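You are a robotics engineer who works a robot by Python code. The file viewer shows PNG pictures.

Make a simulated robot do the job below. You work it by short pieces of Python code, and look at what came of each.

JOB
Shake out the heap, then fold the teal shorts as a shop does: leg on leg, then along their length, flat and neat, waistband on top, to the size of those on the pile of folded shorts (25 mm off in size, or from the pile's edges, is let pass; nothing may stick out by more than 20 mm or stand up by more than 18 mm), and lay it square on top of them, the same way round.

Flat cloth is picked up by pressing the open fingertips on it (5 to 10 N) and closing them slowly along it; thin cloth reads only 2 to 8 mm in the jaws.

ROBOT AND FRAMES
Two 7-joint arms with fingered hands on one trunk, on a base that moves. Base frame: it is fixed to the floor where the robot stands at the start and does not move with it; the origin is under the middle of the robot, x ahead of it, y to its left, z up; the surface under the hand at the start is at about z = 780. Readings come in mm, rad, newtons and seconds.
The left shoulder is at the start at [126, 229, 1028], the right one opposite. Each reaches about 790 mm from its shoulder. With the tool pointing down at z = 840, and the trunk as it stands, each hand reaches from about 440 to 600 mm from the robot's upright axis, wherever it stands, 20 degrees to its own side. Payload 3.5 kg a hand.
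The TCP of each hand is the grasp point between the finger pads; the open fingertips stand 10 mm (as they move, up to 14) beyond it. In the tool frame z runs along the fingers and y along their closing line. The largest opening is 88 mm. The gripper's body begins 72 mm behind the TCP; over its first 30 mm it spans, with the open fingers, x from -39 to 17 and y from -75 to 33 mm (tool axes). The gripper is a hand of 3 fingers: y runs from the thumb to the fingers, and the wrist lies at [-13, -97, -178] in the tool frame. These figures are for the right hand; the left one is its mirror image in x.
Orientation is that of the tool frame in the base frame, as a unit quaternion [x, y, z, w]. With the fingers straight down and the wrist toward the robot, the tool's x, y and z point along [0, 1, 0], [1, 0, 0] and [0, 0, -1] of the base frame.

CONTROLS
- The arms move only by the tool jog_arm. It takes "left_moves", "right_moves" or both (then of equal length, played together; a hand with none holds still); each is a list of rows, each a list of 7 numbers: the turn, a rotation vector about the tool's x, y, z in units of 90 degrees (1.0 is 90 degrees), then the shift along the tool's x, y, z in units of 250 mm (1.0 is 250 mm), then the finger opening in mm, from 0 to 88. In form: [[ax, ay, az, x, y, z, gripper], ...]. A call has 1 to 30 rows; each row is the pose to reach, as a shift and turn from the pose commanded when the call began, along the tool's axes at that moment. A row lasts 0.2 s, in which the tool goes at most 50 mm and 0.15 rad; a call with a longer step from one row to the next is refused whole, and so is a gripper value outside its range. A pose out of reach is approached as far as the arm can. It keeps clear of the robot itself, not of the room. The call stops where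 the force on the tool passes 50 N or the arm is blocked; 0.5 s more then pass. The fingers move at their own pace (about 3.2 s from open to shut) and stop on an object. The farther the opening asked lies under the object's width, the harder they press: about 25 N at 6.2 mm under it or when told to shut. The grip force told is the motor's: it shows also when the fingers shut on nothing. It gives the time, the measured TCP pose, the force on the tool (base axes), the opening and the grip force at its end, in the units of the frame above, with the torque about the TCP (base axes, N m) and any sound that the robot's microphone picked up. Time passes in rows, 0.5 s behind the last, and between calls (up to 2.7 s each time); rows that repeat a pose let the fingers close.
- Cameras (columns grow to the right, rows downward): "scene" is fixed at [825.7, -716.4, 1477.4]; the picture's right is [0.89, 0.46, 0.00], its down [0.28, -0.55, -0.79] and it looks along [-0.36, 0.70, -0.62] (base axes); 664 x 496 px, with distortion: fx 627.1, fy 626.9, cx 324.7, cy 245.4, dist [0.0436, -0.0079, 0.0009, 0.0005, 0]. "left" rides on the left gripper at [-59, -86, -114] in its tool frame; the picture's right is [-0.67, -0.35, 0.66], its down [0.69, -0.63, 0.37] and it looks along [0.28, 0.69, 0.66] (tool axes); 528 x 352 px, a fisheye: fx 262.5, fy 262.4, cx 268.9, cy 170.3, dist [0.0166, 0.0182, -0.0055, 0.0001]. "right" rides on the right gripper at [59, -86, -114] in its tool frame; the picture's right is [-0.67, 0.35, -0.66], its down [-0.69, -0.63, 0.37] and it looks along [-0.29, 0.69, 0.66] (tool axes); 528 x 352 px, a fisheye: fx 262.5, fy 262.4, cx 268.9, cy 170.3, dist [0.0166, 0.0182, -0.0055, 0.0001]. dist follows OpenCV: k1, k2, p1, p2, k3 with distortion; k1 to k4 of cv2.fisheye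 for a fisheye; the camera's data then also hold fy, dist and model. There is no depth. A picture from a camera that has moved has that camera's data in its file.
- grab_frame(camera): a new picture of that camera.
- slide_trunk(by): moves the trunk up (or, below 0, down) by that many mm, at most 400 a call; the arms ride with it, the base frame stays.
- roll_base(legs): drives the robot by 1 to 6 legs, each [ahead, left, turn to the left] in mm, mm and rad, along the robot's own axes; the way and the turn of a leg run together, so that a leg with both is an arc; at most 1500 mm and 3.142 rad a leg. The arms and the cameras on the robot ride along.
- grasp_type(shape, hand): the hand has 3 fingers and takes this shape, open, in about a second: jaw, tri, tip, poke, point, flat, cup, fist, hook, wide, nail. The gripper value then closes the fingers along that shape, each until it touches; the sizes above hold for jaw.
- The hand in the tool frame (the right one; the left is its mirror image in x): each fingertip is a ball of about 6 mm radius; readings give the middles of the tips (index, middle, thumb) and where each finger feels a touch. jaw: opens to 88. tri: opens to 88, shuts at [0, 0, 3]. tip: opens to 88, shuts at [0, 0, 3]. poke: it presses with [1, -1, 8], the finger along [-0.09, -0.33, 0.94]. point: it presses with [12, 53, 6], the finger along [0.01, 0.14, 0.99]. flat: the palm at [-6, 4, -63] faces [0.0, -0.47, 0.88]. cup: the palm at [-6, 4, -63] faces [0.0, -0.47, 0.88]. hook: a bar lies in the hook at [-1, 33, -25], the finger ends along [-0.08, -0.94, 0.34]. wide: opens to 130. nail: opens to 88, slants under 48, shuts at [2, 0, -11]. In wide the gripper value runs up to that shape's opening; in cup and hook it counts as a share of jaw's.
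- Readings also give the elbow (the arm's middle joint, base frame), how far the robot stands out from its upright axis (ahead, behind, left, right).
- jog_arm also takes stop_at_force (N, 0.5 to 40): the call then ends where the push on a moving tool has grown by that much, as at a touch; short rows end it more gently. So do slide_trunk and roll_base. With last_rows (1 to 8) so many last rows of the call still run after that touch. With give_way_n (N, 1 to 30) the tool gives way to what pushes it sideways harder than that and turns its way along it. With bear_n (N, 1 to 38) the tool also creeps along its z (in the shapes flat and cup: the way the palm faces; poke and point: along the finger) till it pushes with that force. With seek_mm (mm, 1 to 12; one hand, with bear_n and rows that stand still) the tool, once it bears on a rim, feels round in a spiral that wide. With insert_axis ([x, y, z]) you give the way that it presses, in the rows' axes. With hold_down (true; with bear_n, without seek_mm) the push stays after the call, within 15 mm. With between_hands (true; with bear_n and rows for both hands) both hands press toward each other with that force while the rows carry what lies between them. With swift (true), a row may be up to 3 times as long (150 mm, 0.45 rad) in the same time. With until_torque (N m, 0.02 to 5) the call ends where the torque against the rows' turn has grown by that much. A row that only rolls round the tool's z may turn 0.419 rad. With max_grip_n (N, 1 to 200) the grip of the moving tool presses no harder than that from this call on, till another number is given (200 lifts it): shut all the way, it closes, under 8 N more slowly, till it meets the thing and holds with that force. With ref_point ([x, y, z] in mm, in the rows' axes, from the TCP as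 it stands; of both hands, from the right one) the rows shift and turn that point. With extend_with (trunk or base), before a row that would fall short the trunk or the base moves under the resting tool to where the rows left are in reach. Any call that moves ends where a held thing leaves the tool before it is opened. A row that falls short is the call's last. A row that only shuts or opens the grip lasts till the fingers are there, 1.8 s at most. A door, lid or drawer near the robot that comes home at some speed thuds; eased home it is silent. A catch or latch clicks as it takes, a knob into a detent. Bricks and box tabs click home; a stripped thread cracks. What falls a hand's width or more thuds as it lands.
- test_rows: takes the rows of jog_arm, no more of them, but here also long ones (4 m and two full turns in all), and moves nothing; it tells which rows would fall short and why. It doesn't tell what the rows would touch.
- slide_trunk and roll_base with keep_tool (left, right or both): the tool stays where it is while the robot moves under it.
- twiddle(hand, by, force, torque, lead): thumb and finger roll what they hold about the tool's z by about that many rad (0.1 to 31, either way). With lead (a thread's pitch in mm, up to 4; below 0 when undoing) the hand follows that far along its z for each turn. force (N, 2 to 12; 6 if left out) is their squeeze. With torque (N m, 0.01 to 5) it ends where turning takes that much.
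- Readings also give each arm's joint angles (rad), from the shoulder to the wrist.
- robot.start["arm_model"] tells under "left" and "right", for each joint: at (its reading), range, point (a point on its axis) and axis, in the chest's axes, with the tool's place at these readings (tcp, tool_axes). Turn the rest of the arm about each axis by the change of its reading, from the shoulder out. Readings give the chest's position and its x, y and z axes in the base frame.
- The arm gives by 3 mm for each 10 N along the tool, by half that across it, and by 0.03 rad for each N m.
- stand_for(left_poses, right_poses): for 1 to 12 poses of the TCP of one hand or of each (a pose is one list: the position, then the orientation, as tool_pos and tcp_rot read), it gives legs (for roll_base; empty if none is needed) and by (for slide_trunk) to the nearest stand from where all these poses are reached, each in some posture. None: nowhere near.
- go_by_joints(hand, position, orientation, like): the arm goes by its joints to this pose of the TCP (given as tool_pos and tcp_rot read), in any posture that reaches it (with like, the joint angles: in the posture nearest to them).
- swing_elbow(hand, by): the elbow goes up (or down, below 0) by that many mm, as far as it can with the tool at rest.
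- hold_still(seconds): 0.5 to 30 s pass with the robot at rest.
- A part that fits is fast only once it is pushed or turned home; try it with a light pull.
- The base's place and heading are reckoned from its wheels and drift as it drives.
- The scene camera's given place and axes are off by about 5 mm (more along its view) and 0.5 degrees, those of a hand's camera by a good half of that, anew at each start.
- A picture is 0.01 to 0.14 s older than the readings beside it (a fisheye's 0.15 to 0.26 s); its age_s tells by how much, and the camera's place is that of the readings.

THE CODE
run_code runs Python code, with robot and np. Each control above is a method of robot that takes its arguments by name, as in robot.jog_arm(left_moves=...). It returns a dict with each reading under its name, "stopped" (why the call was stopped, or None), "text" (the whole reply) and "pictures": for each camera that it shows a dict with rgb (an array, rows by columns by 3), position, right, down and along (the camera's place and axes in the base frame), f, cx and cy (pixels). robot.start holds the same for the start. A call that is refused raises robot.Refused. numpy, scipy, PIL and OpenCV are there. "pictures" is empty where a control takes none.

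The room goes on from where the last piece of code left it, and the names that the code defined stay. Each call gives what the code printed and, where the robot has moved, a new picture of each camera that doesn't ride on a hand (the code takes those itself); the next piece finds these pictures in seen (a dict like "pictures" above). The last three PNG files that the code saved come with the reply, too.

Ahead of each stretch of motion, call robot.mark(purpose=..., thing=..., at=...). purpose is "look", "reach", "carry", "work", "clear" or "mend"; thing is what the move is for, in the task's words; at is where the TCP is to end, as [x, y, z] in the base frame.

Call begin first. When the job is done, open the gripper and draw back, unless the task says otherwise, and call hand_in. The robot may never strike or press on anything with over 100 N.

Request:
begin()

```text
The code runs in /workdir/runs/start0.
time: 0.0
left_tool_pos: [461.0, 67.5, 1133.2]
left_tcp_rot: [0.707, 0.708, 0.0, 0.0]
left_ft_force: [0.0, 0.0, 0.0]
left_ft_torque: [0.0, 0.0, 0.0]
left_opening: 87.8
left_gripper_force: 0.1
left_shape: jaw
left_fingertips: [[-5.5, 48.8, 1.8], [9.0, 50.4, 2.6], [-0.2, -49.9, 0.9]]
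left_joint angles: [2.635, 1.086, -1.347, 1.861, 2.461, -2.051, 2.049]
left_elbow: [310.1, 353.0, 1234.0]
right_tool_pos: [426.6, -348.5, 1050.5]
right_tcp_rot: [0.707, 0.707, 0.001, -0.001]
right_ft_force: [0.0, 0.0, 0.0]
right_ft_torque: [0.0, 0.0, 0.0]
right_opening: 87.5
right_gripper_force: 0.0
right_shape: jaw
right_fingertips: [[5.3, 49.2, 1.7], [-8.6, 50.3, 3.0], [0.4, -50.5, 1.1]]
right_joint angles: [1.21, 2.367, -0.429, 2.166, 2.431, -1.302, 0.908]
right_elbow: [67.0, -474.0, 1180.0]
trunk travel left (down, up): [-100.0, 355.0]
robot x, y, heading: [0.6, -0.3, 0.001]
stands out: [520.0, 240.0, 410.0, 550.0]
chest position: [71.2, -0.9, 1008.9]
chest axes: [[0.9451, 0.0003, -0.3268], [0.0, 1.0, 0.0009], [0.3268, -0.0008, 0.9451]]
at 0 s; pictures: scene
```

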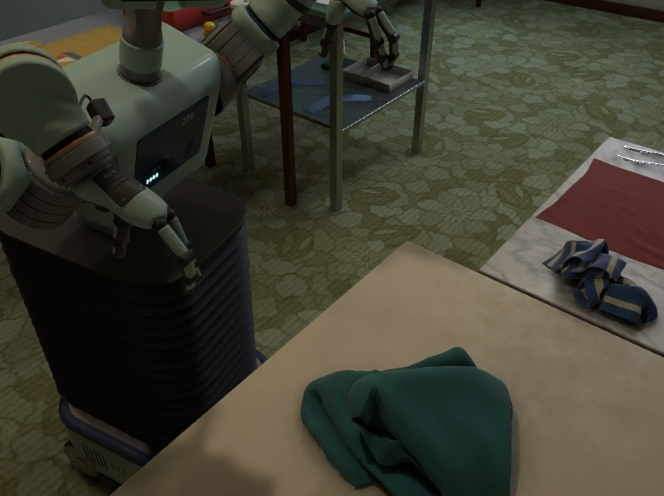

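```python
from PIL import Image
import cv2, json
print(robot.start.keys())
print(robot.start['arm_model'])
def save(p,name,s=2):
    im=Image.fromarray(p['rgb']); im=im.resize((im.width*s,im.height*s),Image.LANCZOS); im.save(name)
P={}
for c in ['scene','left','right']:
    r=robot.grab_frame(camera=c)
    print(r.keys())
    p=r['pictures'][c]; P[c]=p
    print({k:v for k,v in p.items() if k!='rgb'})
    save(p,c+'0.png')
```

```text
dict_keys(['stopped', 'text', 'time', 'left_tool_pos', 'left_tcp_rot', 'left_ft_force', 'left_ft_torque', 'left_opening', 'left_gripper_force', 'left_shape', 'left_fingertips', 'left_joint angles', 'left_elbow', 'right_tool_pos', 'right_tcp_rot', 'right_ft_force', 'right_ft_torque', 'right_opening', 'right_gripper_force', 'right_shape', 'right_fingertips', 'right_joint angles', 'right_elbow', 'trunk travel left (down, up)', 'robot x, y, heading', 'stands out', 'chest position', 'chest axes', 'pictures', 'arm_model'])
{'left': {'at': [2.6358, 1.08629, -1.34809, 1.86017, 2.46091, -2.05076, 2.04919], 'range': [[-1.15192, 2.96706], [-0.40143, 2.56563], [-2.56563, 2.56563], [0.03491, 2.51327], [-2.86234, 2.86234], [-2.86234, 2.86234], [-3.00197, 3.00197]], 'point': [[36.3, 173.9, 0.2], [45.8, 230.3, 35.8], [76.5, 274.9, 108.2], [152.1, 354.0, 290.6], [166.0, 271.5, 337.6], [173.1, 82.4, 382.0], [218.8, 82.4, 351.5]], 'axis': [[0.0007, -0.9556, -0.2947], [-0.8765, -0.1425, 0.4599], [-0.3396, -0.4941, -0.8003], [0.9302, -0.0504, -0.3636], [-0.0366, 0.9729, -0.2285], [-0.8433, 0.3975, -0.3617], [-0.8313, 0.0006, 0.5559]], 'slides': [False, False, False, False, False, False, False], 'tcp': [323.1, 69.6, 246.1], 'tool_axes': [[-0.0006, 1.0, -0.0019], [0.9442, 0.0011, 0.3293], [0.3293, -0.0016, -0.9442]]}, 'right': {'at': [1.20934, 2.36597, -0.42987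, 2.1656, 2.43072, -1.30184, 0.90844], 'range': [[-1.15192, 2.96706], [-0.40143, 2.56563], [-2.56563, 2.56563], [0.03491, 2.51327], [-2.86234, 2.86234], [-2.86234, 2.86234], [-3.00197, 3.00197]], 'point': [[36.2, -172.1, 0.5], [54.7, -235.7, 12.9], [14.4, -307.1, 50.8], [-60.5, -473.0, 160.9], [12.6, -449.2, 218.3], [167.7, -359.2, 293.3], [213.5, -359.2, 262.7]], 'axis': [[-0.0013, -0.9551, 0.2963], [-0.3507, -0.2771, -0.8946], [-0.4462, -0.7904, 0.4197], [-0.6023, 0.6121, 0.5124], [0.7983, 0.4629, 0.3854], [0.7952, -0.5324, 0.2901], [0.8314, -0.0003, -0.5556]], 'slides': [False, False, False, False, False, False, False], 'tcp': [317.8, -346.6, 157.3], 'tool_axes': [[0.0, 1.0, -0.0005], [0.9441, 0.0002, 0.3296], [0.3296, -0.0005, -0.9441]]}}
dict_keys(['stopped', 'text', 'taken', 'pictures'])
{'position': array([ 825.7, -716.4, 1477.4]), 'right': array([0.8895, 0.457 , 0.    ]), 'down': array([ 0.2815, -0.5479, -0.7878]), 'along': array([-0.36  ,  0.7007, -0.6159]), 'f': 627.1, 'cx': 324.7, 'cy': 245.4, 'fy': 626.9, 'dist': array([ 0.0436, -0.0079,  0.0009,  0.0005,  0.    ]), 'model': 'radial', 'age_s': 0.124}
dict_keys(['stopped', 'text', 'taken', 'pictures'])
{'position': array([ 375.4,    8.9, 1246.5]), 'right': array([-0.3489, -0.6705, -0.6547]), 'down': array([-0.6307,  0.6848, -0.3652]), 'along': array([ 0.6932,  0.2855, -0.6618]), 'f': 262.5, 'cx': 268.9, 'cy': 170.3, 'fy': 262.4, 'dist': array([ 0.0166,  0.0182, -0.0055,  0.0001]), 'model': 'fisheye', 'age_s': 0.165}
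dict_keys(['stopped', 'text', 'taken', 'pictures'])
{'position': array([ 341. , -290.8, 1165.3]), 'right': array([ 0.3494, -0.6705,  0.6545]), 'down': array([-0.63  , -0.6852, -0.3655]), 'along': array([ 0.6936, -0.2847, -0.6617]), 'f': 262.5, 'cx': 268.9, 'cy': 170.3, 'fy': 262.4, 'dist': array([ 0.0166,  0.0182, -0.0055,  0.0001]), 'model': 'fisheye', 'age_s': 0.244}
at 0 s; pictures: scene0.png, left0.png, right0.png
```

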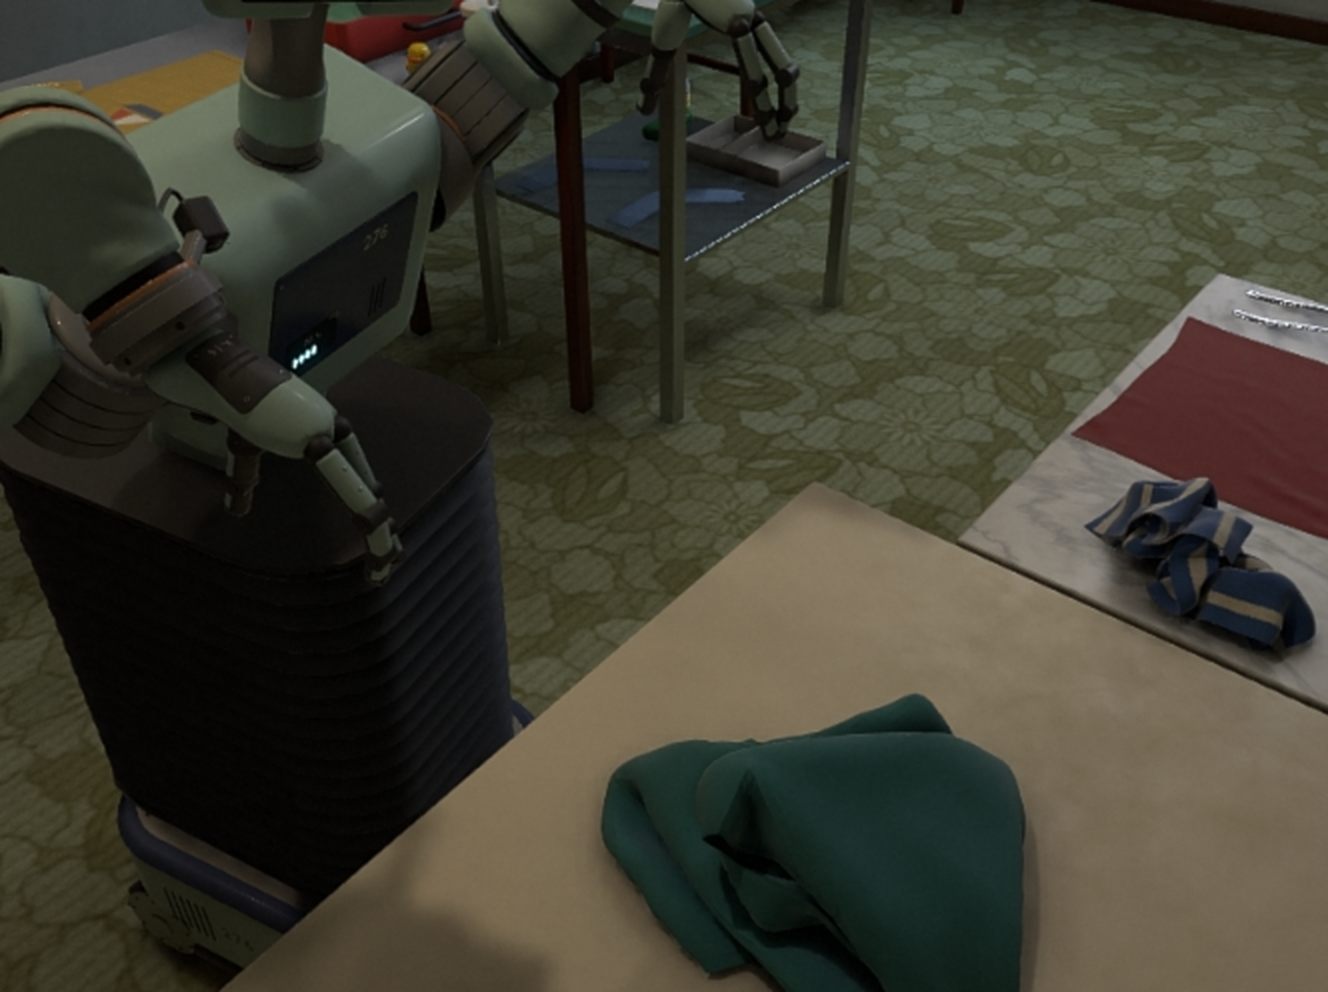

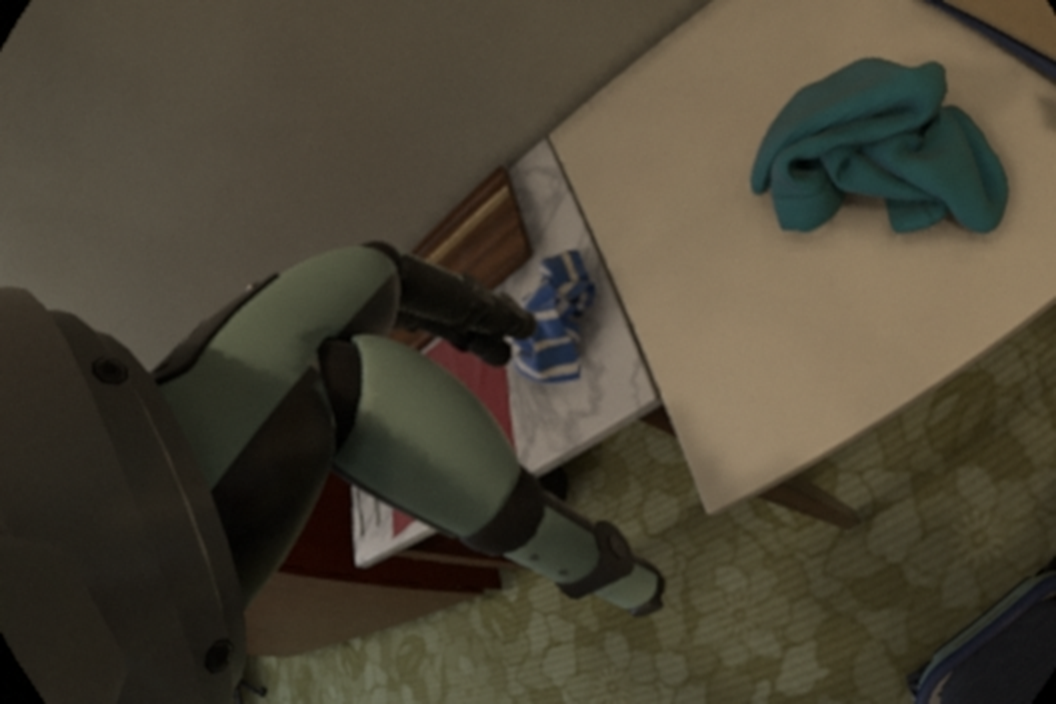

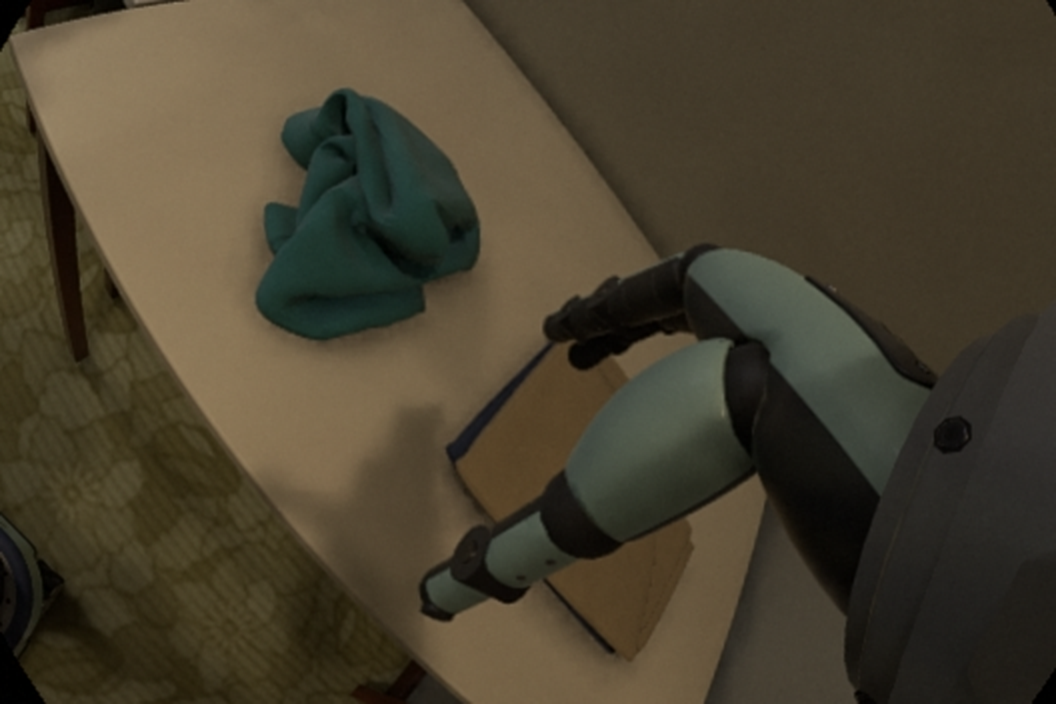

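```python
from scipy.spatial.transform import Rotation as R
from PIL import ImageDraw
def proj(p,X):
    X=np.asarray(X,float); d=X-np.array(p['position'])
    x=d@np.array(p['right']); y=d@np.array(p['down']); z=d@np.array(p['along'])
    k=p['dist']
    if p['model']=='fisheye':
        r=np.hypot(x,y)+1e-9; th=np.arctan2(r,z)
        td=th*(1+k[0]*th**2+k[1]*th**4+k[2]*th**6+k[3]*th**8)
        u=p['f']*td*x/r+p['cx']; v=p['fy']*td*y/r+p['cy']
        bad=th>1.4
    else:
        bad=z<1; z=np.maximum(z,1)
        a=x/z;b=y/z;r2=a*a+b*b
        g=1+k[0]*r2+k[1]*r2*r2+k[4]*r2**3
        u=p['f']*(a*g+2*k[2]*a*b+k[3]*(r2+2*a*a))+p['cx']; v=p['fy']*(b*g+k[2]*(r2+2*b*b)+2*k[3]*a*b)+p['cy']
        bad=bad|(r2>1.5)
    u=np.where(bad,-1000,u); v=np.where(bad,-1000,v)
    return np.stack([u,v],-1)
def ray(p,u,v):
    K=np.array([[p['f'],0,p['cx']],[0,p['fy'],p['cy']],[0,0,1.]])
    if p['model']=='fisheye':
        a=(u-p['cx'])/p['f']; b=(v-p['cy'])/p['fy']; td=np.hypot(a,b)+1e-12; th=td;k=p['dist']
        for i in range(20): th=td/(1+k[0]*th**2+k[1]*th**4+k[2]*th**6+k[3]*th**8)
        d=np.array([np.sin(th)*a/td,np.sin(th)*b/td,np.cos(th)])
    else:
        a,b=cv2.undistortPoints(np.array([[[u,v]]],float),K,np.array(p['dist'],float))[0,0]; d=np.array([a,b,1.])
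    d=d[0]*np.array(p['right'])+d[1]*np.array(p['down'])+d[2]*np.array(p['along'])
    return d/np.linalg.norm(d)
def onz(p,u,v,z=780):
    d=ray(p,u,v); o=np.array(p['position']); return o+d*(z-o[2])/d[2]
def tri(*obs):
    A=np.zeros((3,3));b=np.zeros(3);L=[]
    for p,u,v in obs:
        d=ray(p,u,v);o=np.array(p['position']);M=np.eye(3)-np.outer(d,d);A+=M;b+=M@o;L.append((M,o))
    X=np.linalg.solve(A,b); return X.round(1),[round(float(np.linalg.norm(M@(X-o))),1) for M,o in L]
def ortho(p,name=None,z=780,xr=(250,1050),yr=(-800,450),s=1.0,gain=1.5,grid=50):
    # image: up = +x, left = +y
    xs=np.arange(xr[1],xr[0],-1/s); ys=np.arange(yr[1],yr[0],-1/s)
    X,Y=np.meshgrid(xs,ys,indexing='ij')
    uv=proj(p,np.stack([X,Y,np.full_like(X,z)],-1)).astype(np.float32)
    im=cv2.remap(p['rgb'],uv[...,0],uv[...,1],cv2.INTER_CUBIC)
    raw=im.copy()
    im=np.clip(im.astype(float)*gain,0,255).astype(np.uint8)
    I=Image.fromarray(im); D=ImageDraw.Draw(I,'RGBA')
    if grid:
        for x in range(int(np.ceil(xr[0]/grid))*grid,int(xr[1])+1,grid):
            D.line([(0,(xr[1]-x)*s),(I.width,(xr[1]-x)*s)],fill=(255,255,255,70 if x%100==0 else 30)); D.text((2,(xr[1]-x)*s),str(x),fill=(255,255,0,255))
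        for y in range(int(np.ceil(yr[0]/grid))*grid,int(yr[1])+1,grid):
            D.line([((yr[1]-y)*s,0),((yr[1]-y)*s,I.height)],fill=(255,255,255,70 if y%100==0 else 30)); D.text(((yr[1]-y)*s+2,2),str(y),fill=(255,255,0,255))
    if name: I.save(name)
    return I
for c in P: ortho(P[c],'o_'+c+'.png')
```

```text
at 0 s; pictures: o_scene.png, o_left.png, o_right.png
```

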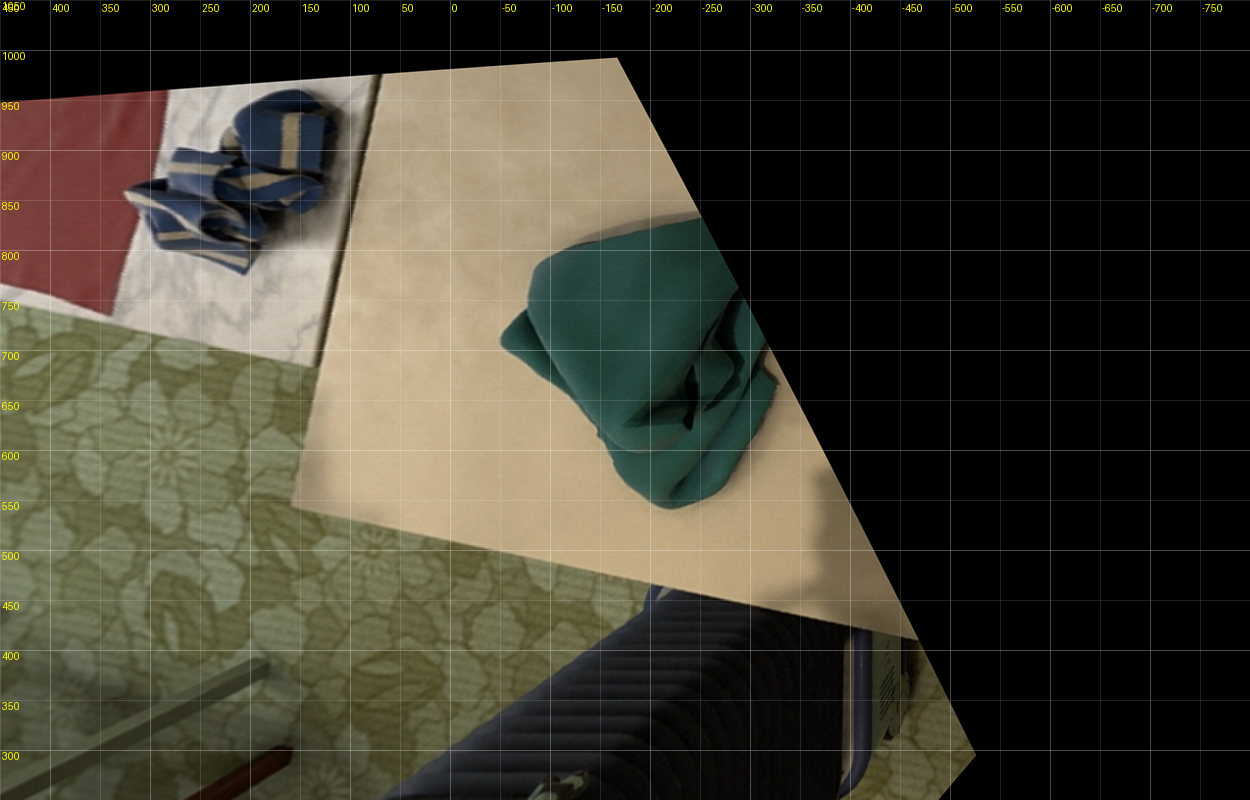

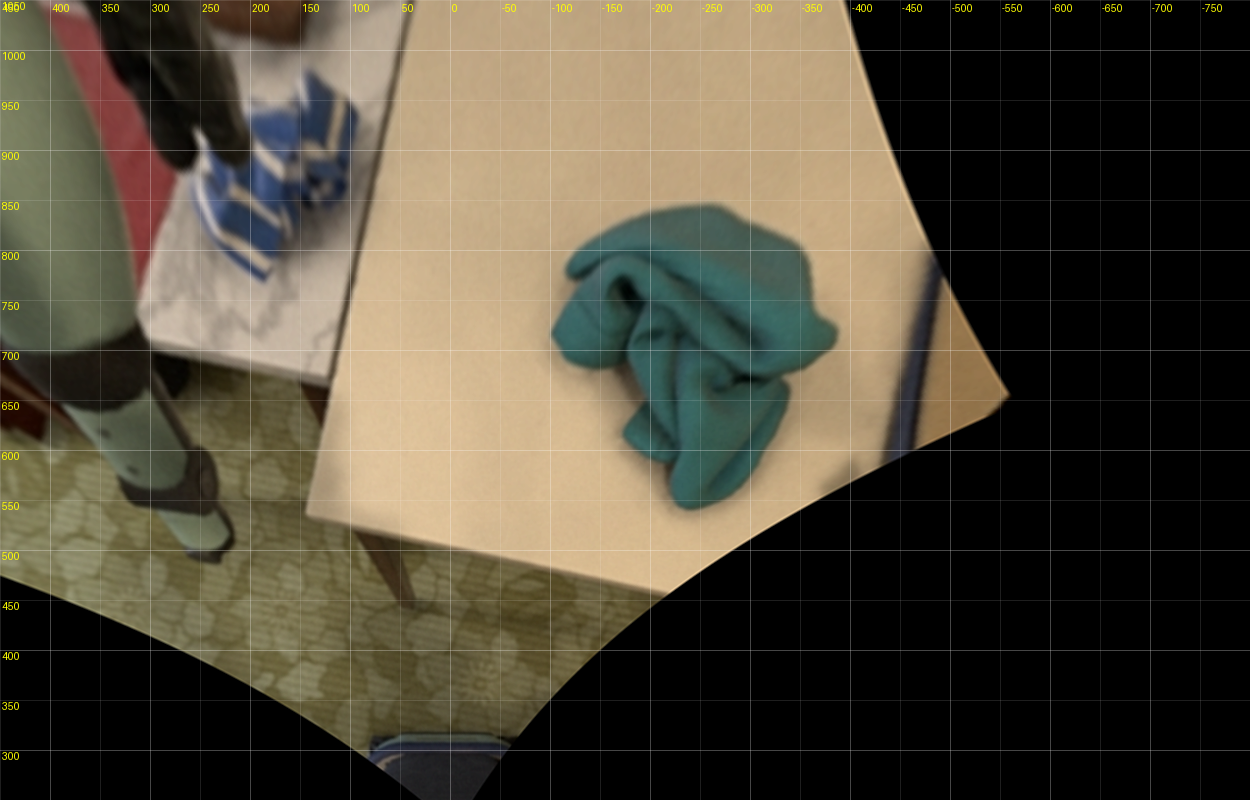

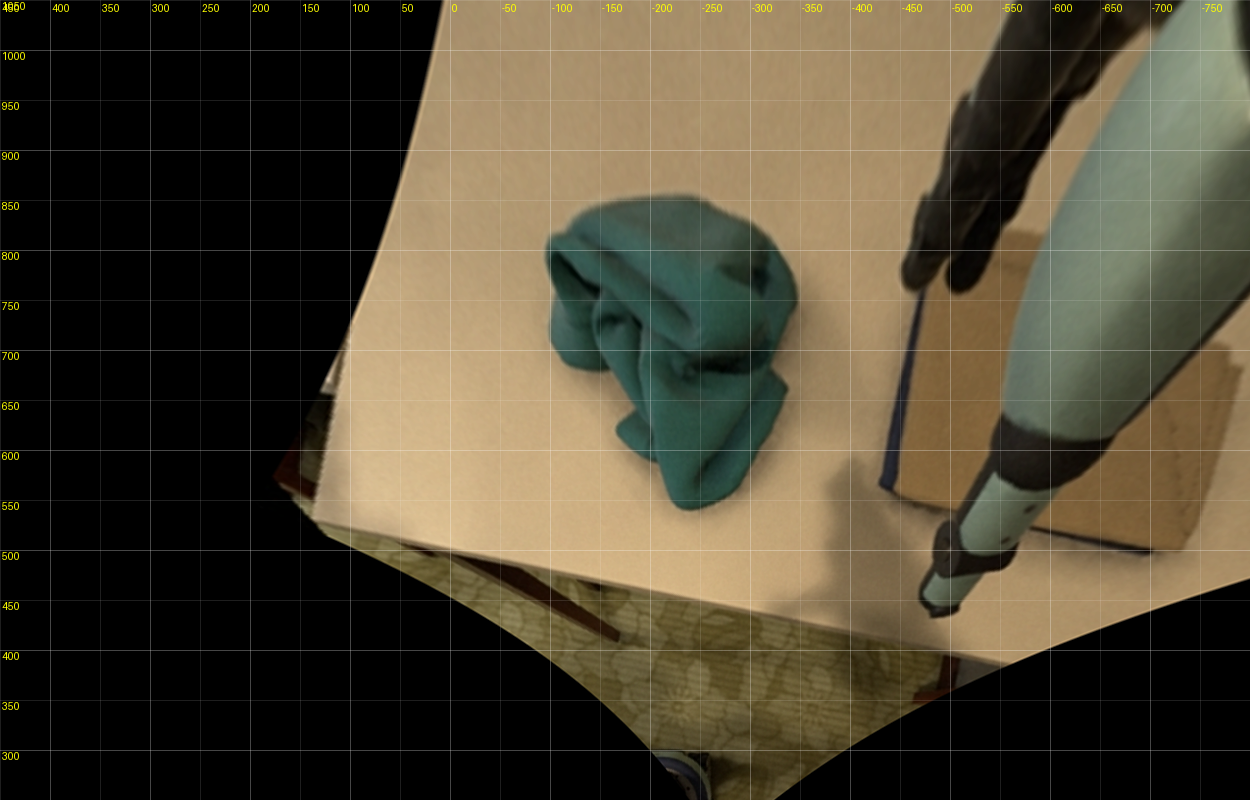

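```python
ortho(P['right'],'o_right.png',xr=(150,1350),yr=(-1200,350),s=0.8)
def crop(p,box,name=None,s=5,gain=1.8,gamma=1.0):
    im=Image.fromarray(np.clip(255*(p['rgb']/255.*gain)**gamma,0,255).astype(np.uint8)).crop(box)
    im=im.resize((int(im.width*s),int(im.height*s)),Image.BICUBIC)
    D=ImageDraw.Draw(im,'RGBA')
    for u in range((box[0]//20+1)*20,box[2],20):
        D.line([((u-box[0]+.5)*s,0),((u-box[0]+.5)*s,8)],fill=(255,255,0,255)); D.text(((u-box[0])*s,8),str(u),fill=(255,255,0,255))
    for v in range((box[1]//20+1)*20,box[3],20):
        D.line([(0,(v-box[1]+.5)*s),(8,(v-box[1]+.5)*s)],fill=(255,255,0,255)); D.text((8,(v-box[1])*s),str(v),fill=(255,255,0,255))
    if name: im.save(name)
    return im
def side(ims,name):
    W=sum(i.width for i in ims);H=max(i.height for i in ims);I=Image.new('RGB',(W,H));x=0
    for i in ims: I.paste(i,(x,0));x+=i.width
    I.save(name)
def avg(c,n=5):
    ps=[robot.grab_frame(camera=c)['pictures'][c] for i in range(n)]
    p=dict(ps[-1]); p['rgb']=np.mean([q['rgb'].astype(float) for q in ps],0).round().astype(np.uint8); return p
P0={c:avg(c) for c in P}
crop(P0['scene'],(280,325,540,496),'c1.png',s=5,gain=2.6,gamma=0.8)
side([crop(P0['left'],(360,15,515,130),s=5,gain=2,gamma=.9),crop(P0['right'],(115,35,255,180),s=5,gain=2.4,gamma=.9)],'c2.png')
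```

```text
at 0 s; pictures: o_right.png, c1.png, c2.png
```

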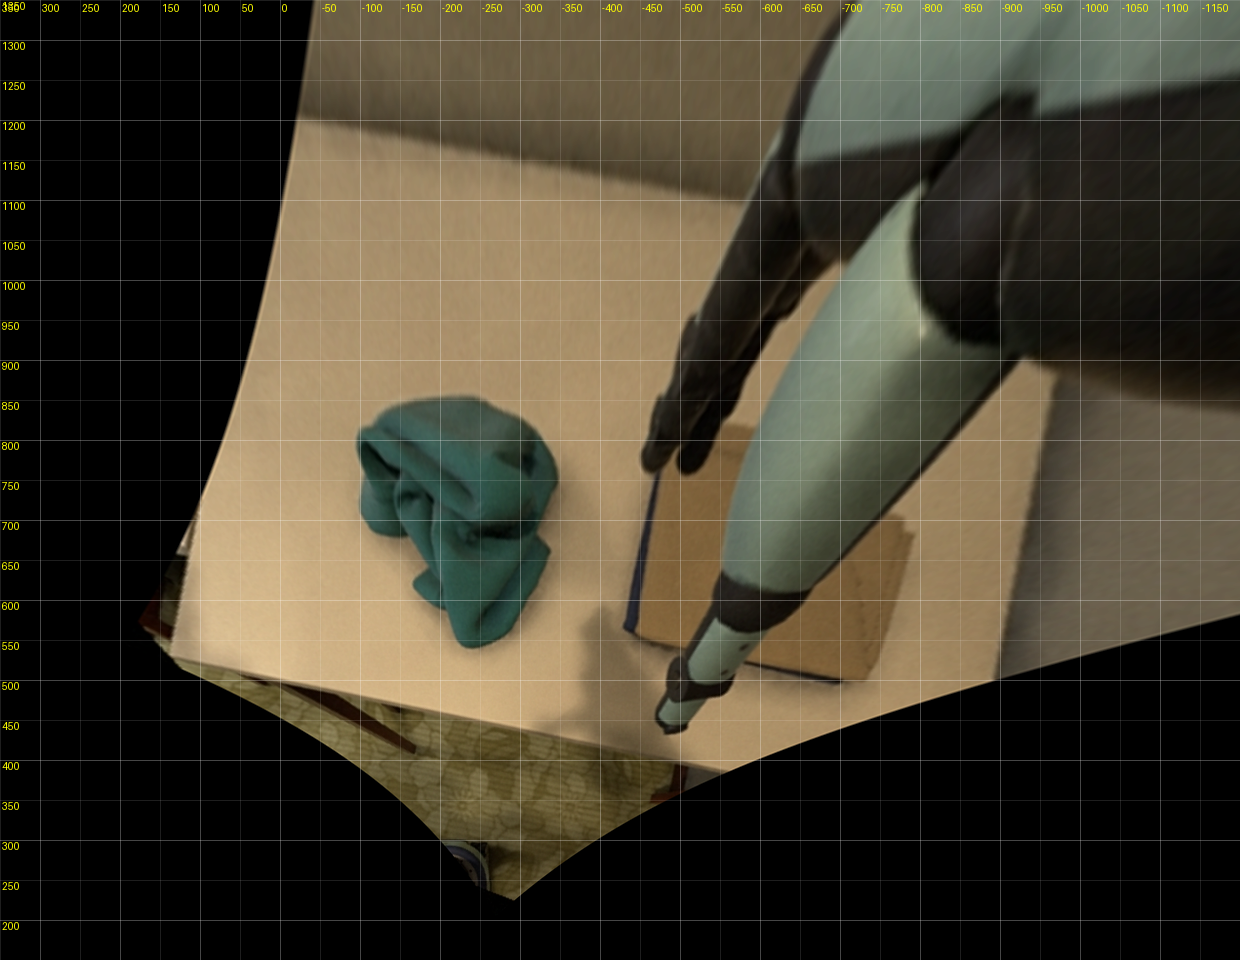

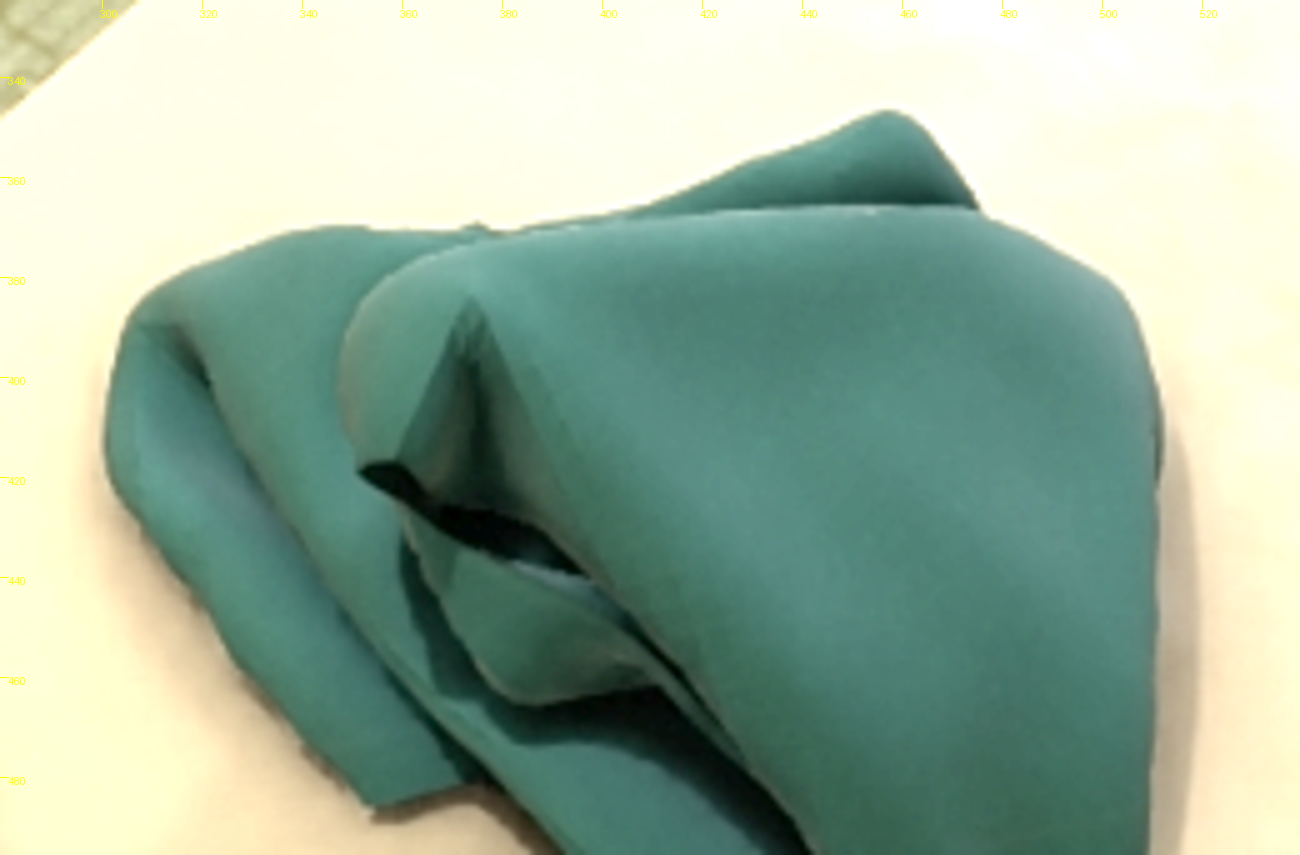

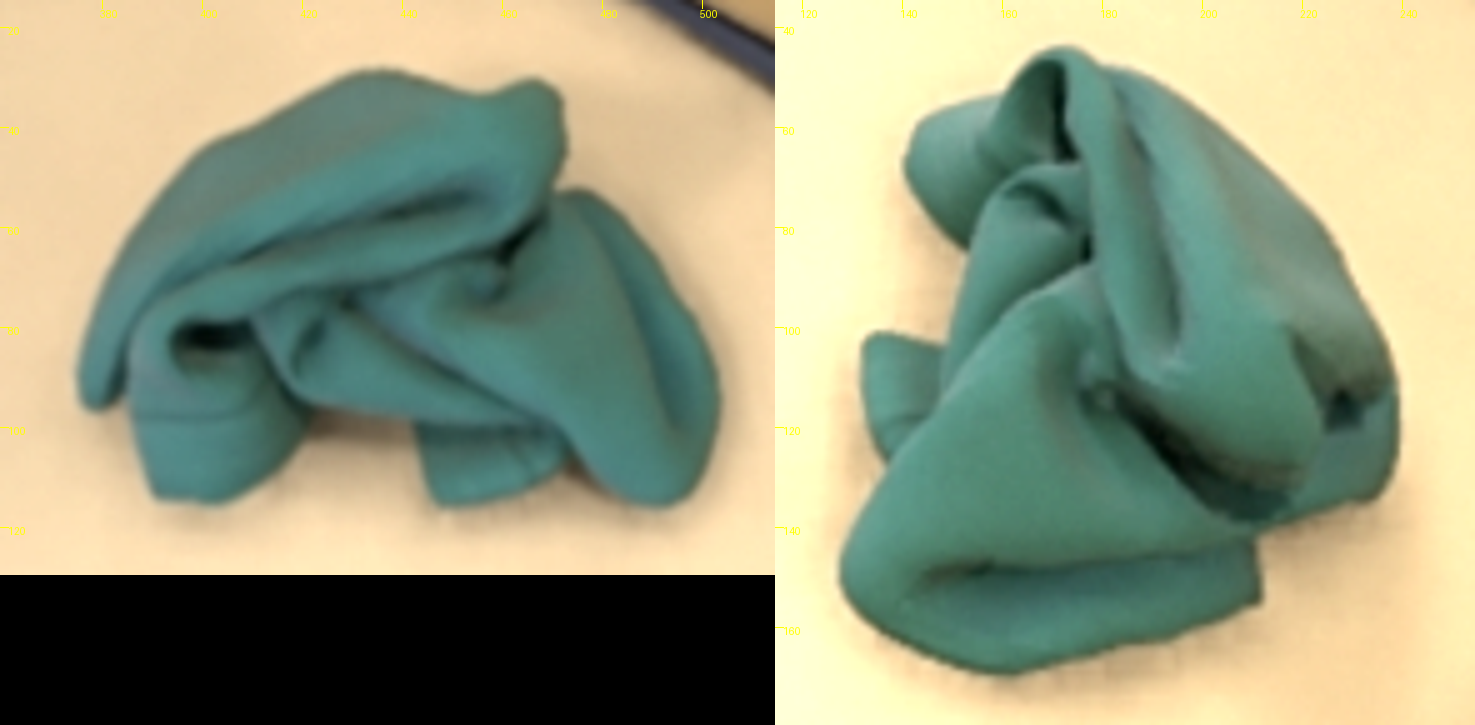

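```python
P0={c:avg(c,12) for c in P}
def enh(p,box,name=None,s=6,lo=None,hi=None):
    a=p['rgb'][box[1]:box[3],box[0]:box[2]].astype(float)
    g=a.mean(-1)
    lo=np.percentile(g,1) if lo is None else lo; hi=np.percentile(g,99) if hi is None else hi
    q=dict(p); q['rgb']=np.clip((p['rgb'].astype(float)-lo)/(hi-lo)*255,0,255).astype(np.uint8)
    return crop(q,box,name,s=s,gain=1,gamma=.9)
enh(P0['right'],(210,150,370,345),'c1.png',s=5)
side([enh(P0['left'],(360,15,515,130),s=6,lo=10,hi=90),enh(P0['right'],(115,35,255,180),s=6,lo=5,hi=70)],'c2.png')
```

```text
at 0 s; pictures: c1.png, c2.png
```

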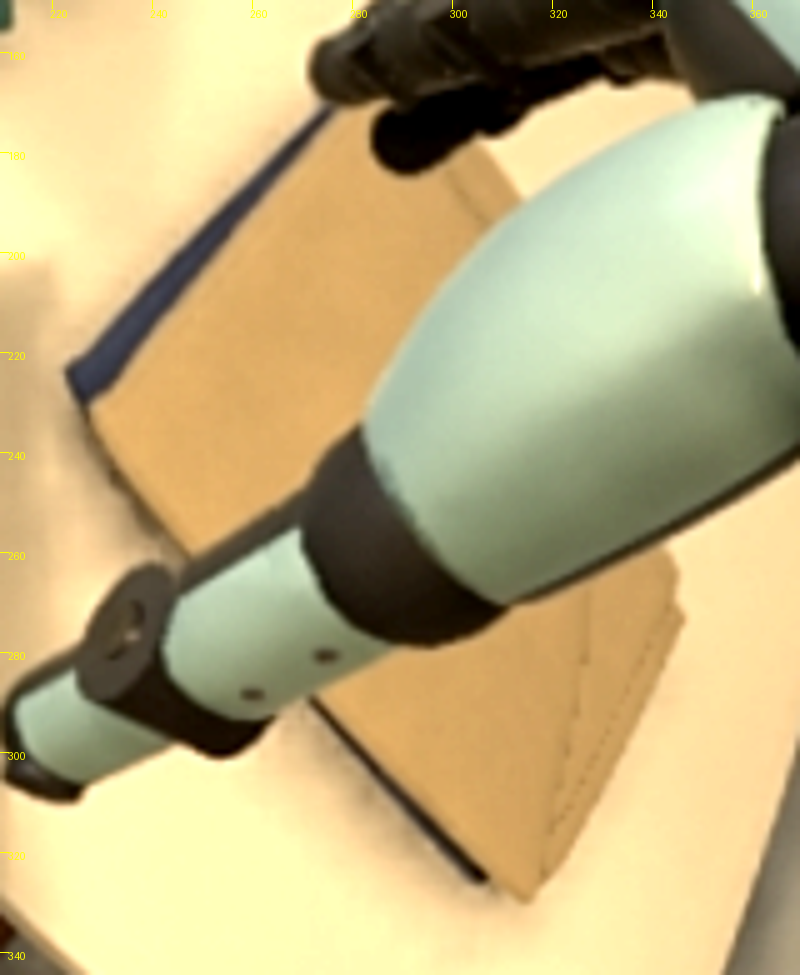

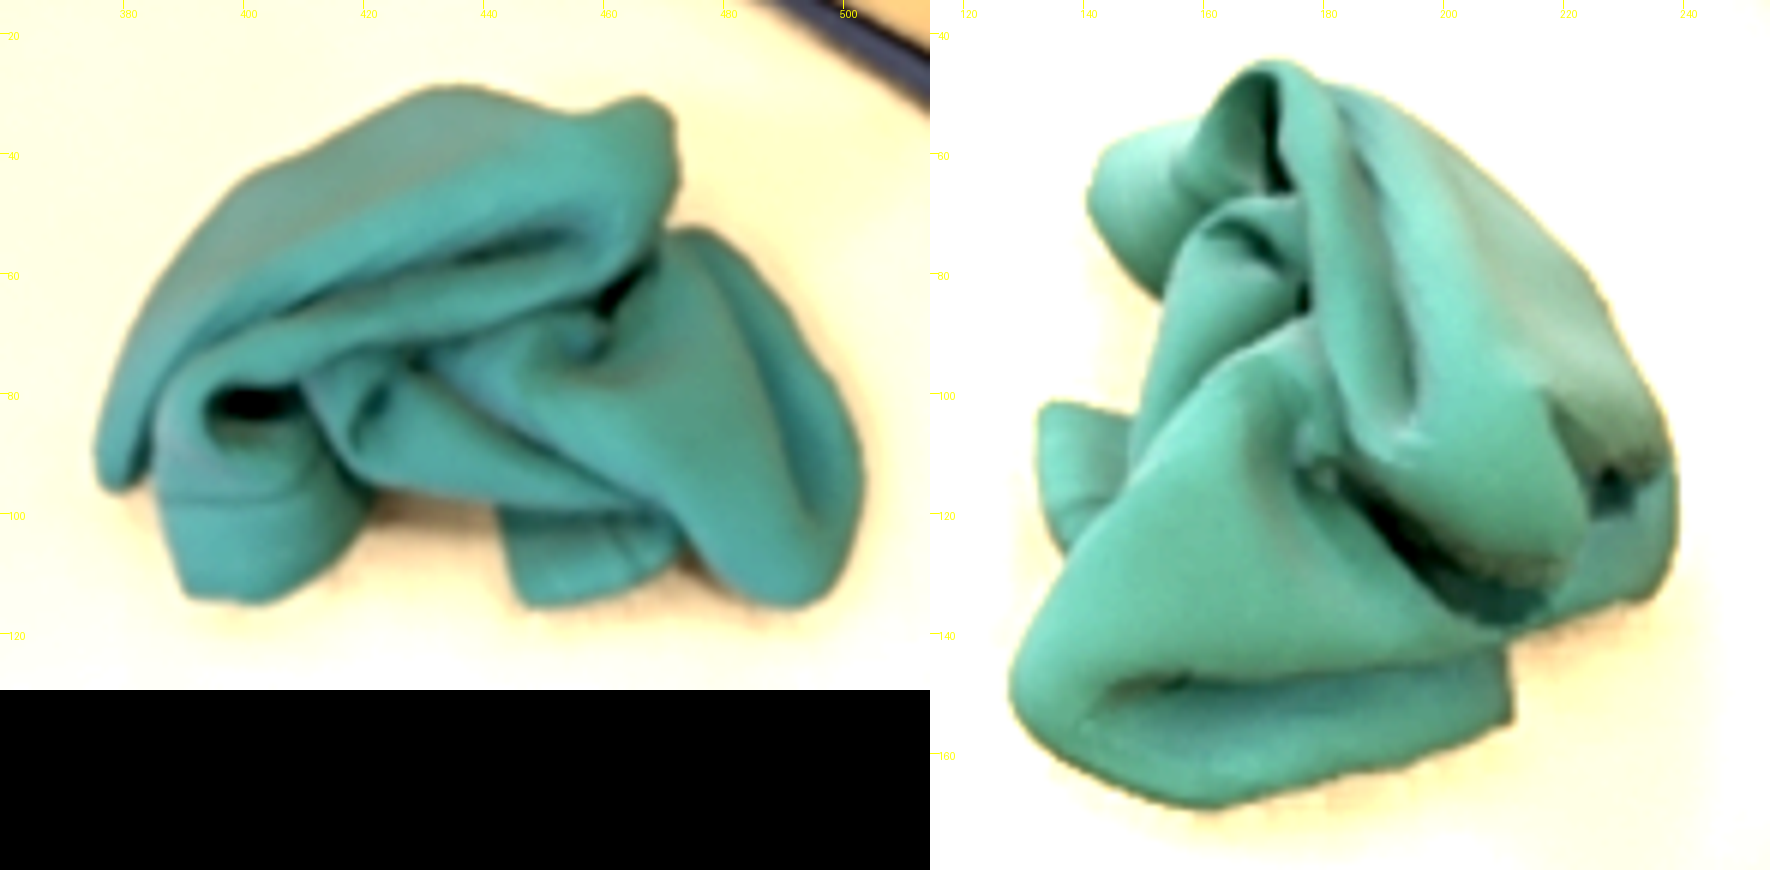

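```python
from scipy.optimize import least_squares
AM=robot.start['arm_model']
S=robot.start
def fk_chest(h,q):
    m=AM[h]; Rr=np.eye(3); t=np.zeros(3); pts=[]
    for i in range(7):
        a=np.array(m['axis'][i]); a=a/np.linalg.norm(a); p=np.array(m['point'][i])
        pts.append(Rr@p+t)
        Ri=R.from_rotvec(a*(q[i]-m['at'][i])).as_matrix()
        t=t+Rr@(p-Ri@p); Rr=Rr@Ri
    return Rr@np.array(m['tcp'])+t, Rr@np.array(m['tool_axes']).T, np.array(pts)
def fk(h,q,st):
    C=np.array(st['chest axes']).T; c=np.array(st['chest position'])
    p,Rm,pts=fk_chest(h,q); return C@p+c, C@Rm, pts@C.T+c
for h in ['left','right']:
    p,Rm,pts=fk(h,S[h+'_joint angles'],S); print(p.round(1),Rm.round(2),pts.round(0))
    print(np.linalg.norm(np.diff(pts,axis=0),axis=1).round(0))
# table corner
print('corner',tri((P['scene'],408,241),(P['left'],354,257)))
print(onz(P['scene'],408,241),onz(P['left'],354,257),onz(P['right'],5.5,18))
for c,uv in [('scene',(110,496)),('scene',(664,355)),('left',(527,150)),('left',(274,67.5)),('right',(232,351)),('right',(353,351)),('right',(383,250)),('right',(232,0)),('right',(330,126))]:
    print(c,uv,onz(P[c],*uv).round(0))
print('leg foot',onz(P['left'],428,261,0),onz(P['right'],41,179,0))
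print('base',onz(P['left'],456,343,200),onz(P['left'],527,287,200),onz(P['right'],30,291,100))
for z in (800,850,900): print(z,onz(P['scene'],246,207,z).round(0),onz(P['scene'],180,284,z).round(0),onz(P['scene'],225,255,z).round(0))
```

```text
[ 456.8   68.4 1135.7] [[ 0.  1.  0.]
 [ 1. -0. -0.]
 [-0.  0. -1.]] [[ 106.  173.  997.]
 [ 126.  229. 1028.]
 [ 179.  274. 1086.]
 [ 310.  353. 1234.]
 [ 338.  270. 1274.]
 [ 359.   81. 1313.]
 [ 393.   81. 1269.]]
[ 67.  90. 213.  96. 194.  55.]
[ 422.8 -347.4 1053.8] [[-0.  1.  0.]
 [ 1.  0. -0.]
 [-0.  0. -1.]] [[ 106. -173.  997.]
 [ 127. -237. 1003.]
 [ 101. -308. 1052.]
 [  66. -474. 1180.]
 [ 154. -450. 1211.]
 [ 325. -360. 1231.]
 [ 358. -360. 1187.]]
[ 67.  90. 213.  96. 194.  55.]
corner (array([542.2, 149.7, 779.5]), [8.3, 8.3])
[546.97959469 157.91408229 780.        ] [534.85952879 143.9786081  780.        ] [532.84135762 136.67324166 780.        ]
scene (110, 496) [ 412. -468.  780.]
scene (664, 355) [977.  73. 780.]
left (527, 150) [ 455. -215.  780.]
left (274, 67.5) [1216.   -0.  780.]
right (232, 351) [ 385. -555.  780.]
right (353, 351) [ 503. -899.  780.]
right (383, 250) [ 873. -972.  780.]
right (232, 0) [1210.  -24.  780.]
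right (330, 126) [1114. -575.  780.]
leg foot [555.8522613   91.50921556   0.        ] [559.24036445  78.2454593    0.        ]
base [215.51171504 163.2351106  200.        ] [ 213.08593352 -141.87013903  200.        ] [ 213.01326975 -197.998391    100.        ]
800 [242.  91. 800.] [ 267. -143.  800.] [290. -48. 800.]
850 [285.  32. 850.] [ 309. -186.  850.] [329. -97. 850.]
900 [329. -28. 900.] [ 350. -228.  900.] [ 369. -147.  900.]
at 0 s; pictures: none, as the robot has not moved
```

```python
def ori(yaw=0,pitch=0,roll=0):
    # fingers down, wrist toward robot; yaw about z (deg); pitch>0: fingers swing toward tool +y (about tool x); roll about tool y
    B=np.array([[0,1,0],[1,0,0],[0,0,-1.]]).T
    return R.from_euler('z',yaw,degrees=True).as_matrix()@B@R.from_euler('y',roll,degrees=True).as_matrix()@R.from_euler('x',-pitch,degrees=True).as_matrix()
def ik(h,p,Rm,st,q0=None,n=6):
    rg=np.array(AM[h]['range']); best=None; rs=np.random.RandomState(0)
    for k in range(n):
        qq=np.array(st[h+'_joint angles']) if q0 is None else np.array(q0)
        if k: qq=rg[:,0]+rs.rand(7)*(rg[:,1]-rg[:,0])
        qq=np.clip(qq,rg[:,0]+.06,rg[:,1]-.06)
        def f(q):
            a,b,_=fk(h,q,st); return np.r_[a-p,200*R.from_matrix(b@Rm.T).as_rotvec()]
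        s=least_squares(f,qq,bounds=(rg[:,0]+.05,rg[:,1]-.05),max_nfev=40)
        e=np.linalg.norm(s.fun)
        if best is None or e<best[0]: best=(e,s.x)
        if e<1: break
    return best
import time
t=time.time()
for yaw in (0,45,90):
    print('yaw',yaw)
    for x in (350,450,550,650,750,850):
        print(x,[int(ik('right',np.array([x,y,785.]),ori(yaw),S,n=2)[0]) for y in (100,-100,-300)])
print(time.time()-t)
for x in (650,750,850,950):
    print(x,robot.stand_for(right_poses=[[x,-229,785]+list(R.from_matrix(ori()).as_quat())]))
```

```text
yaw 0
350 [0, 48, 61]
450 [0, 0, 0]
550 [0, 0, 9]
650 [0, 0, 0]
750 [18, 6, 13]
850 [87, 85, 30]
yaw 45
350 [0, 48, 13]
450 [0, 0, 0]
550 [0, 0, 0]
650 [0, 0, 0]
750 [20, 7, 0]
850 [92, 54, 63]
yaw 90
350 [0, 0, 0]
450 [2, 0, 0]
550 [10, 0, 0]
650 [0, 0, 0]
750 [61, 31, 45]
850 [131, 102, 113]
7.894835710525513
650 {'stopped': None, 'text': 'legs: []\nby: 0.0', 'legs': [], 'by': 0.0, 'pictures': {}}
750 {'stopped': None, 'text': 'legs: [[75.0, 0.0, 0.0]]\nby: 0.0', 'legs': [[75.0, 0.0, 0.0]], 'by': 0.0, 'pictures': {}}
850 {'stopped': None, 'text': 'legs: [[150.0, 0.0, 0.0]]\nby: -100.0', 'legs': [[150.0, 0.0, 0.0]], 'by': -100.0, 'pictures': {}}
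950 {'stopped': None, 'text': 'legs: [[225.0, 0.0, 0.0]]\nby: -100.0', 'legs': [[225.0, 0.0, 0.0]], 'by': -100.0, 'pictures': {}}
at 0 s; pictures: scene
```

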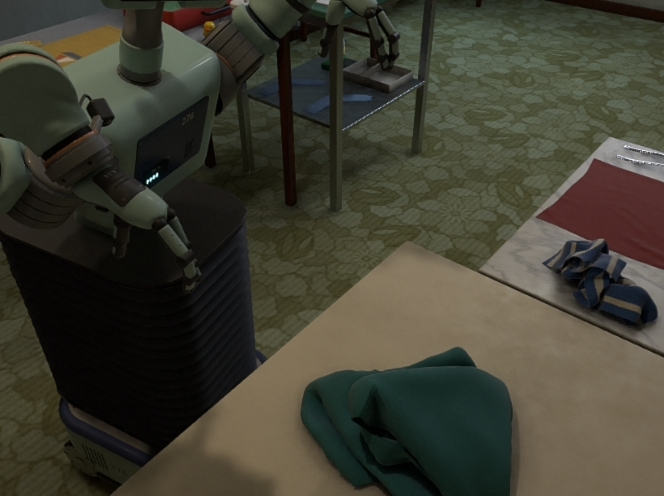

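```python
crop(P0['scene'],(0,100,290,496),'c1.png',s=3,gain=4,gamma=0.7)
for z in (600,650,700,750,800): print(z,[onz(P['scene'],u,v,z).round(0)[:2] for u,v in [(195,182),(235,197),(20,242),(110,280),(225,252),(200,275)]])
```

```text
600 [array([-110.,  366.]), array([ 21., 355.]), array([-308.,  -22.]), array([-37., -31.]), array([125., 158.]), array([123.,  69.])]
650 [array([-57., 304.]), array([ 67., 294.]), array([-243.,  -62.]), array([ 13., -70.]), array([165., 109.]), array([163.,  24.])]
700 [array([ -3., 243.]), array([113., 233.]), array([-179., -102.]), array([  62., -109.]), array([205.,  59.]), array([203., -21.])]
750 [array([ 50., 181.]), array([159., 172.]), array([-114., -141.]), array([ 111., -148.]), array([245.,   9.]), array([243., -66.])]
800 [array([103., 119.]), array([205., 111.]), array([ -49., -181.]), array([ 160., -187.]), array([285., -41.]), array([ 283., -110.])]
at 0 s; pictures: c1.png
```

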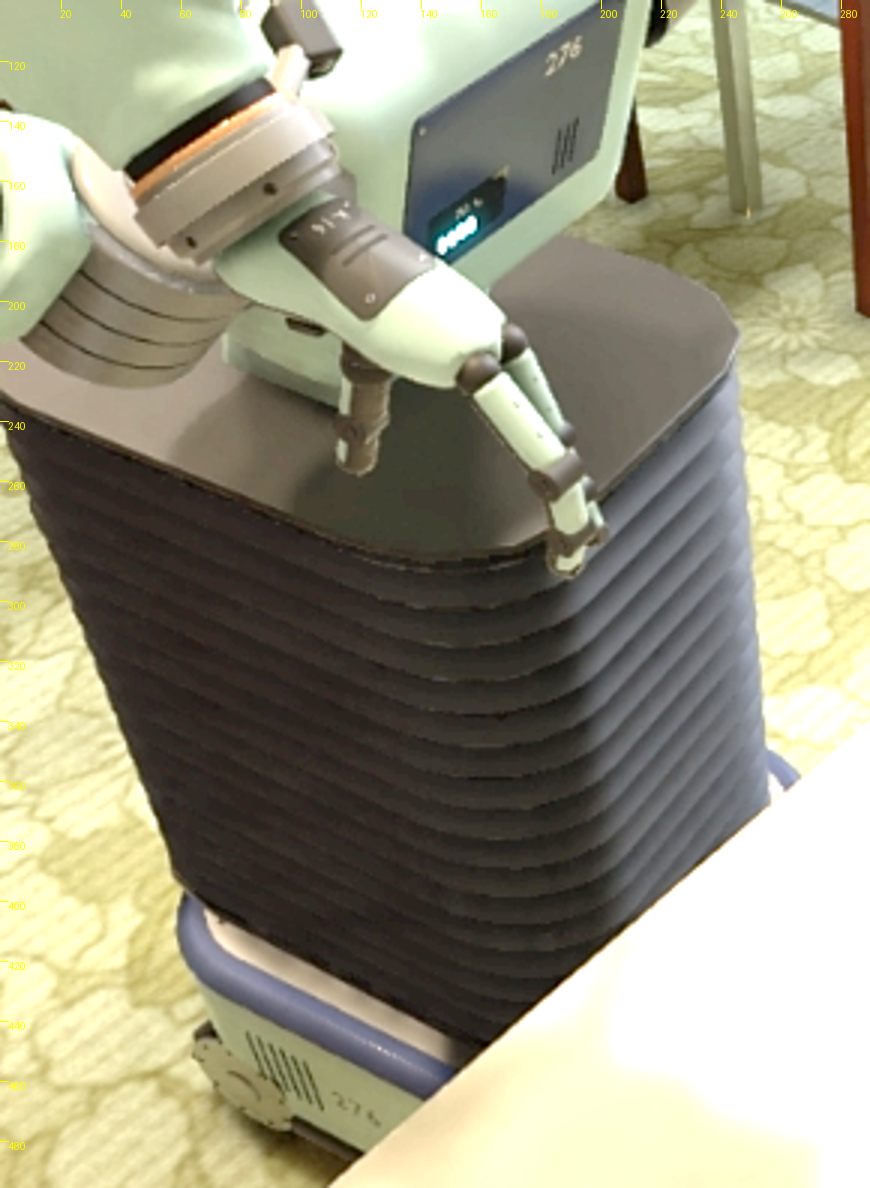

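```python
TA=np.radians(-12.1); C0=np.array([535.,141.,0.])
def setT(a,c):
    global TA,C0,RT
    TA=a; C0=np.array([c[0],c[1],0.]); RT=R.from_euler('z',TA).as_matrix()
setT(TA,C0)
def W(p): return RT@np.asarray(p,float)+C0      # table -> base
def T(p): return RT.T@(np.asarray(p,float)-C0)  # base -> table
def camT(p):
    q=dict(p); q['position']=T(p['position'])
    for k in ('right','down','along'): q[k]=RT.T@np.array(p[k])
    return q
def show(r):
    global S
    S=r
    print('t',r['time'],'stopped',r['stopped'],'base',r['robot x, y, heading'],'trunk',r['trunk travel left (down, up)'],'chest',T(r['chest position']).round(0),np.round(r['chest axes'][0],2))
    for h in ('left','right'):
        print(h,T(r[h+'_tool_pos']).round(1),'F',r[h+'_ft_force'],'open',r[h+'_opening'],'grip',r[h+'_gripper_force'],'q',np.round(r[h+'_joint angles'],2),'elb',T(r[h+'_elbow']).round(0))
robot.mark(purpose='reach',thing='the heap of teal shorts',at=[614,-114,1133])
r=robot.roll_base(legs=[[157,-67,-0.212]]); show(r)
P1={c:avg(c,6) for c in P}
save(P1['left'],'l.png');save(P1['right'],'r.png')
```

```text
t 2.1 stopped None base [155.4, -85.5, -0.214] trunk [-100.0, 355.0] chest [-257. -302. 1009.] [ 0.92 -0.2  -0.33]
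left [ 132.  -234.3 1133.4] F [0.3, -0.2, -0.8] open 87.8 grip 0.1 q [ 2.64  1.09 -1.35  1.86  2.46 -2.05  2.05] elb [ -18.   51. 1234.]
right [  97.2 -650.4 1051.1] F [1.4, 0.0, 1.0] open 87.5 grip 0.1 q [ 1.21  2.37 -0.43  2.16  2.44 -1.3   0.91] elb [-262. -775. 1181.]
at 2 s; pictures: scene, l.png, r.png
```

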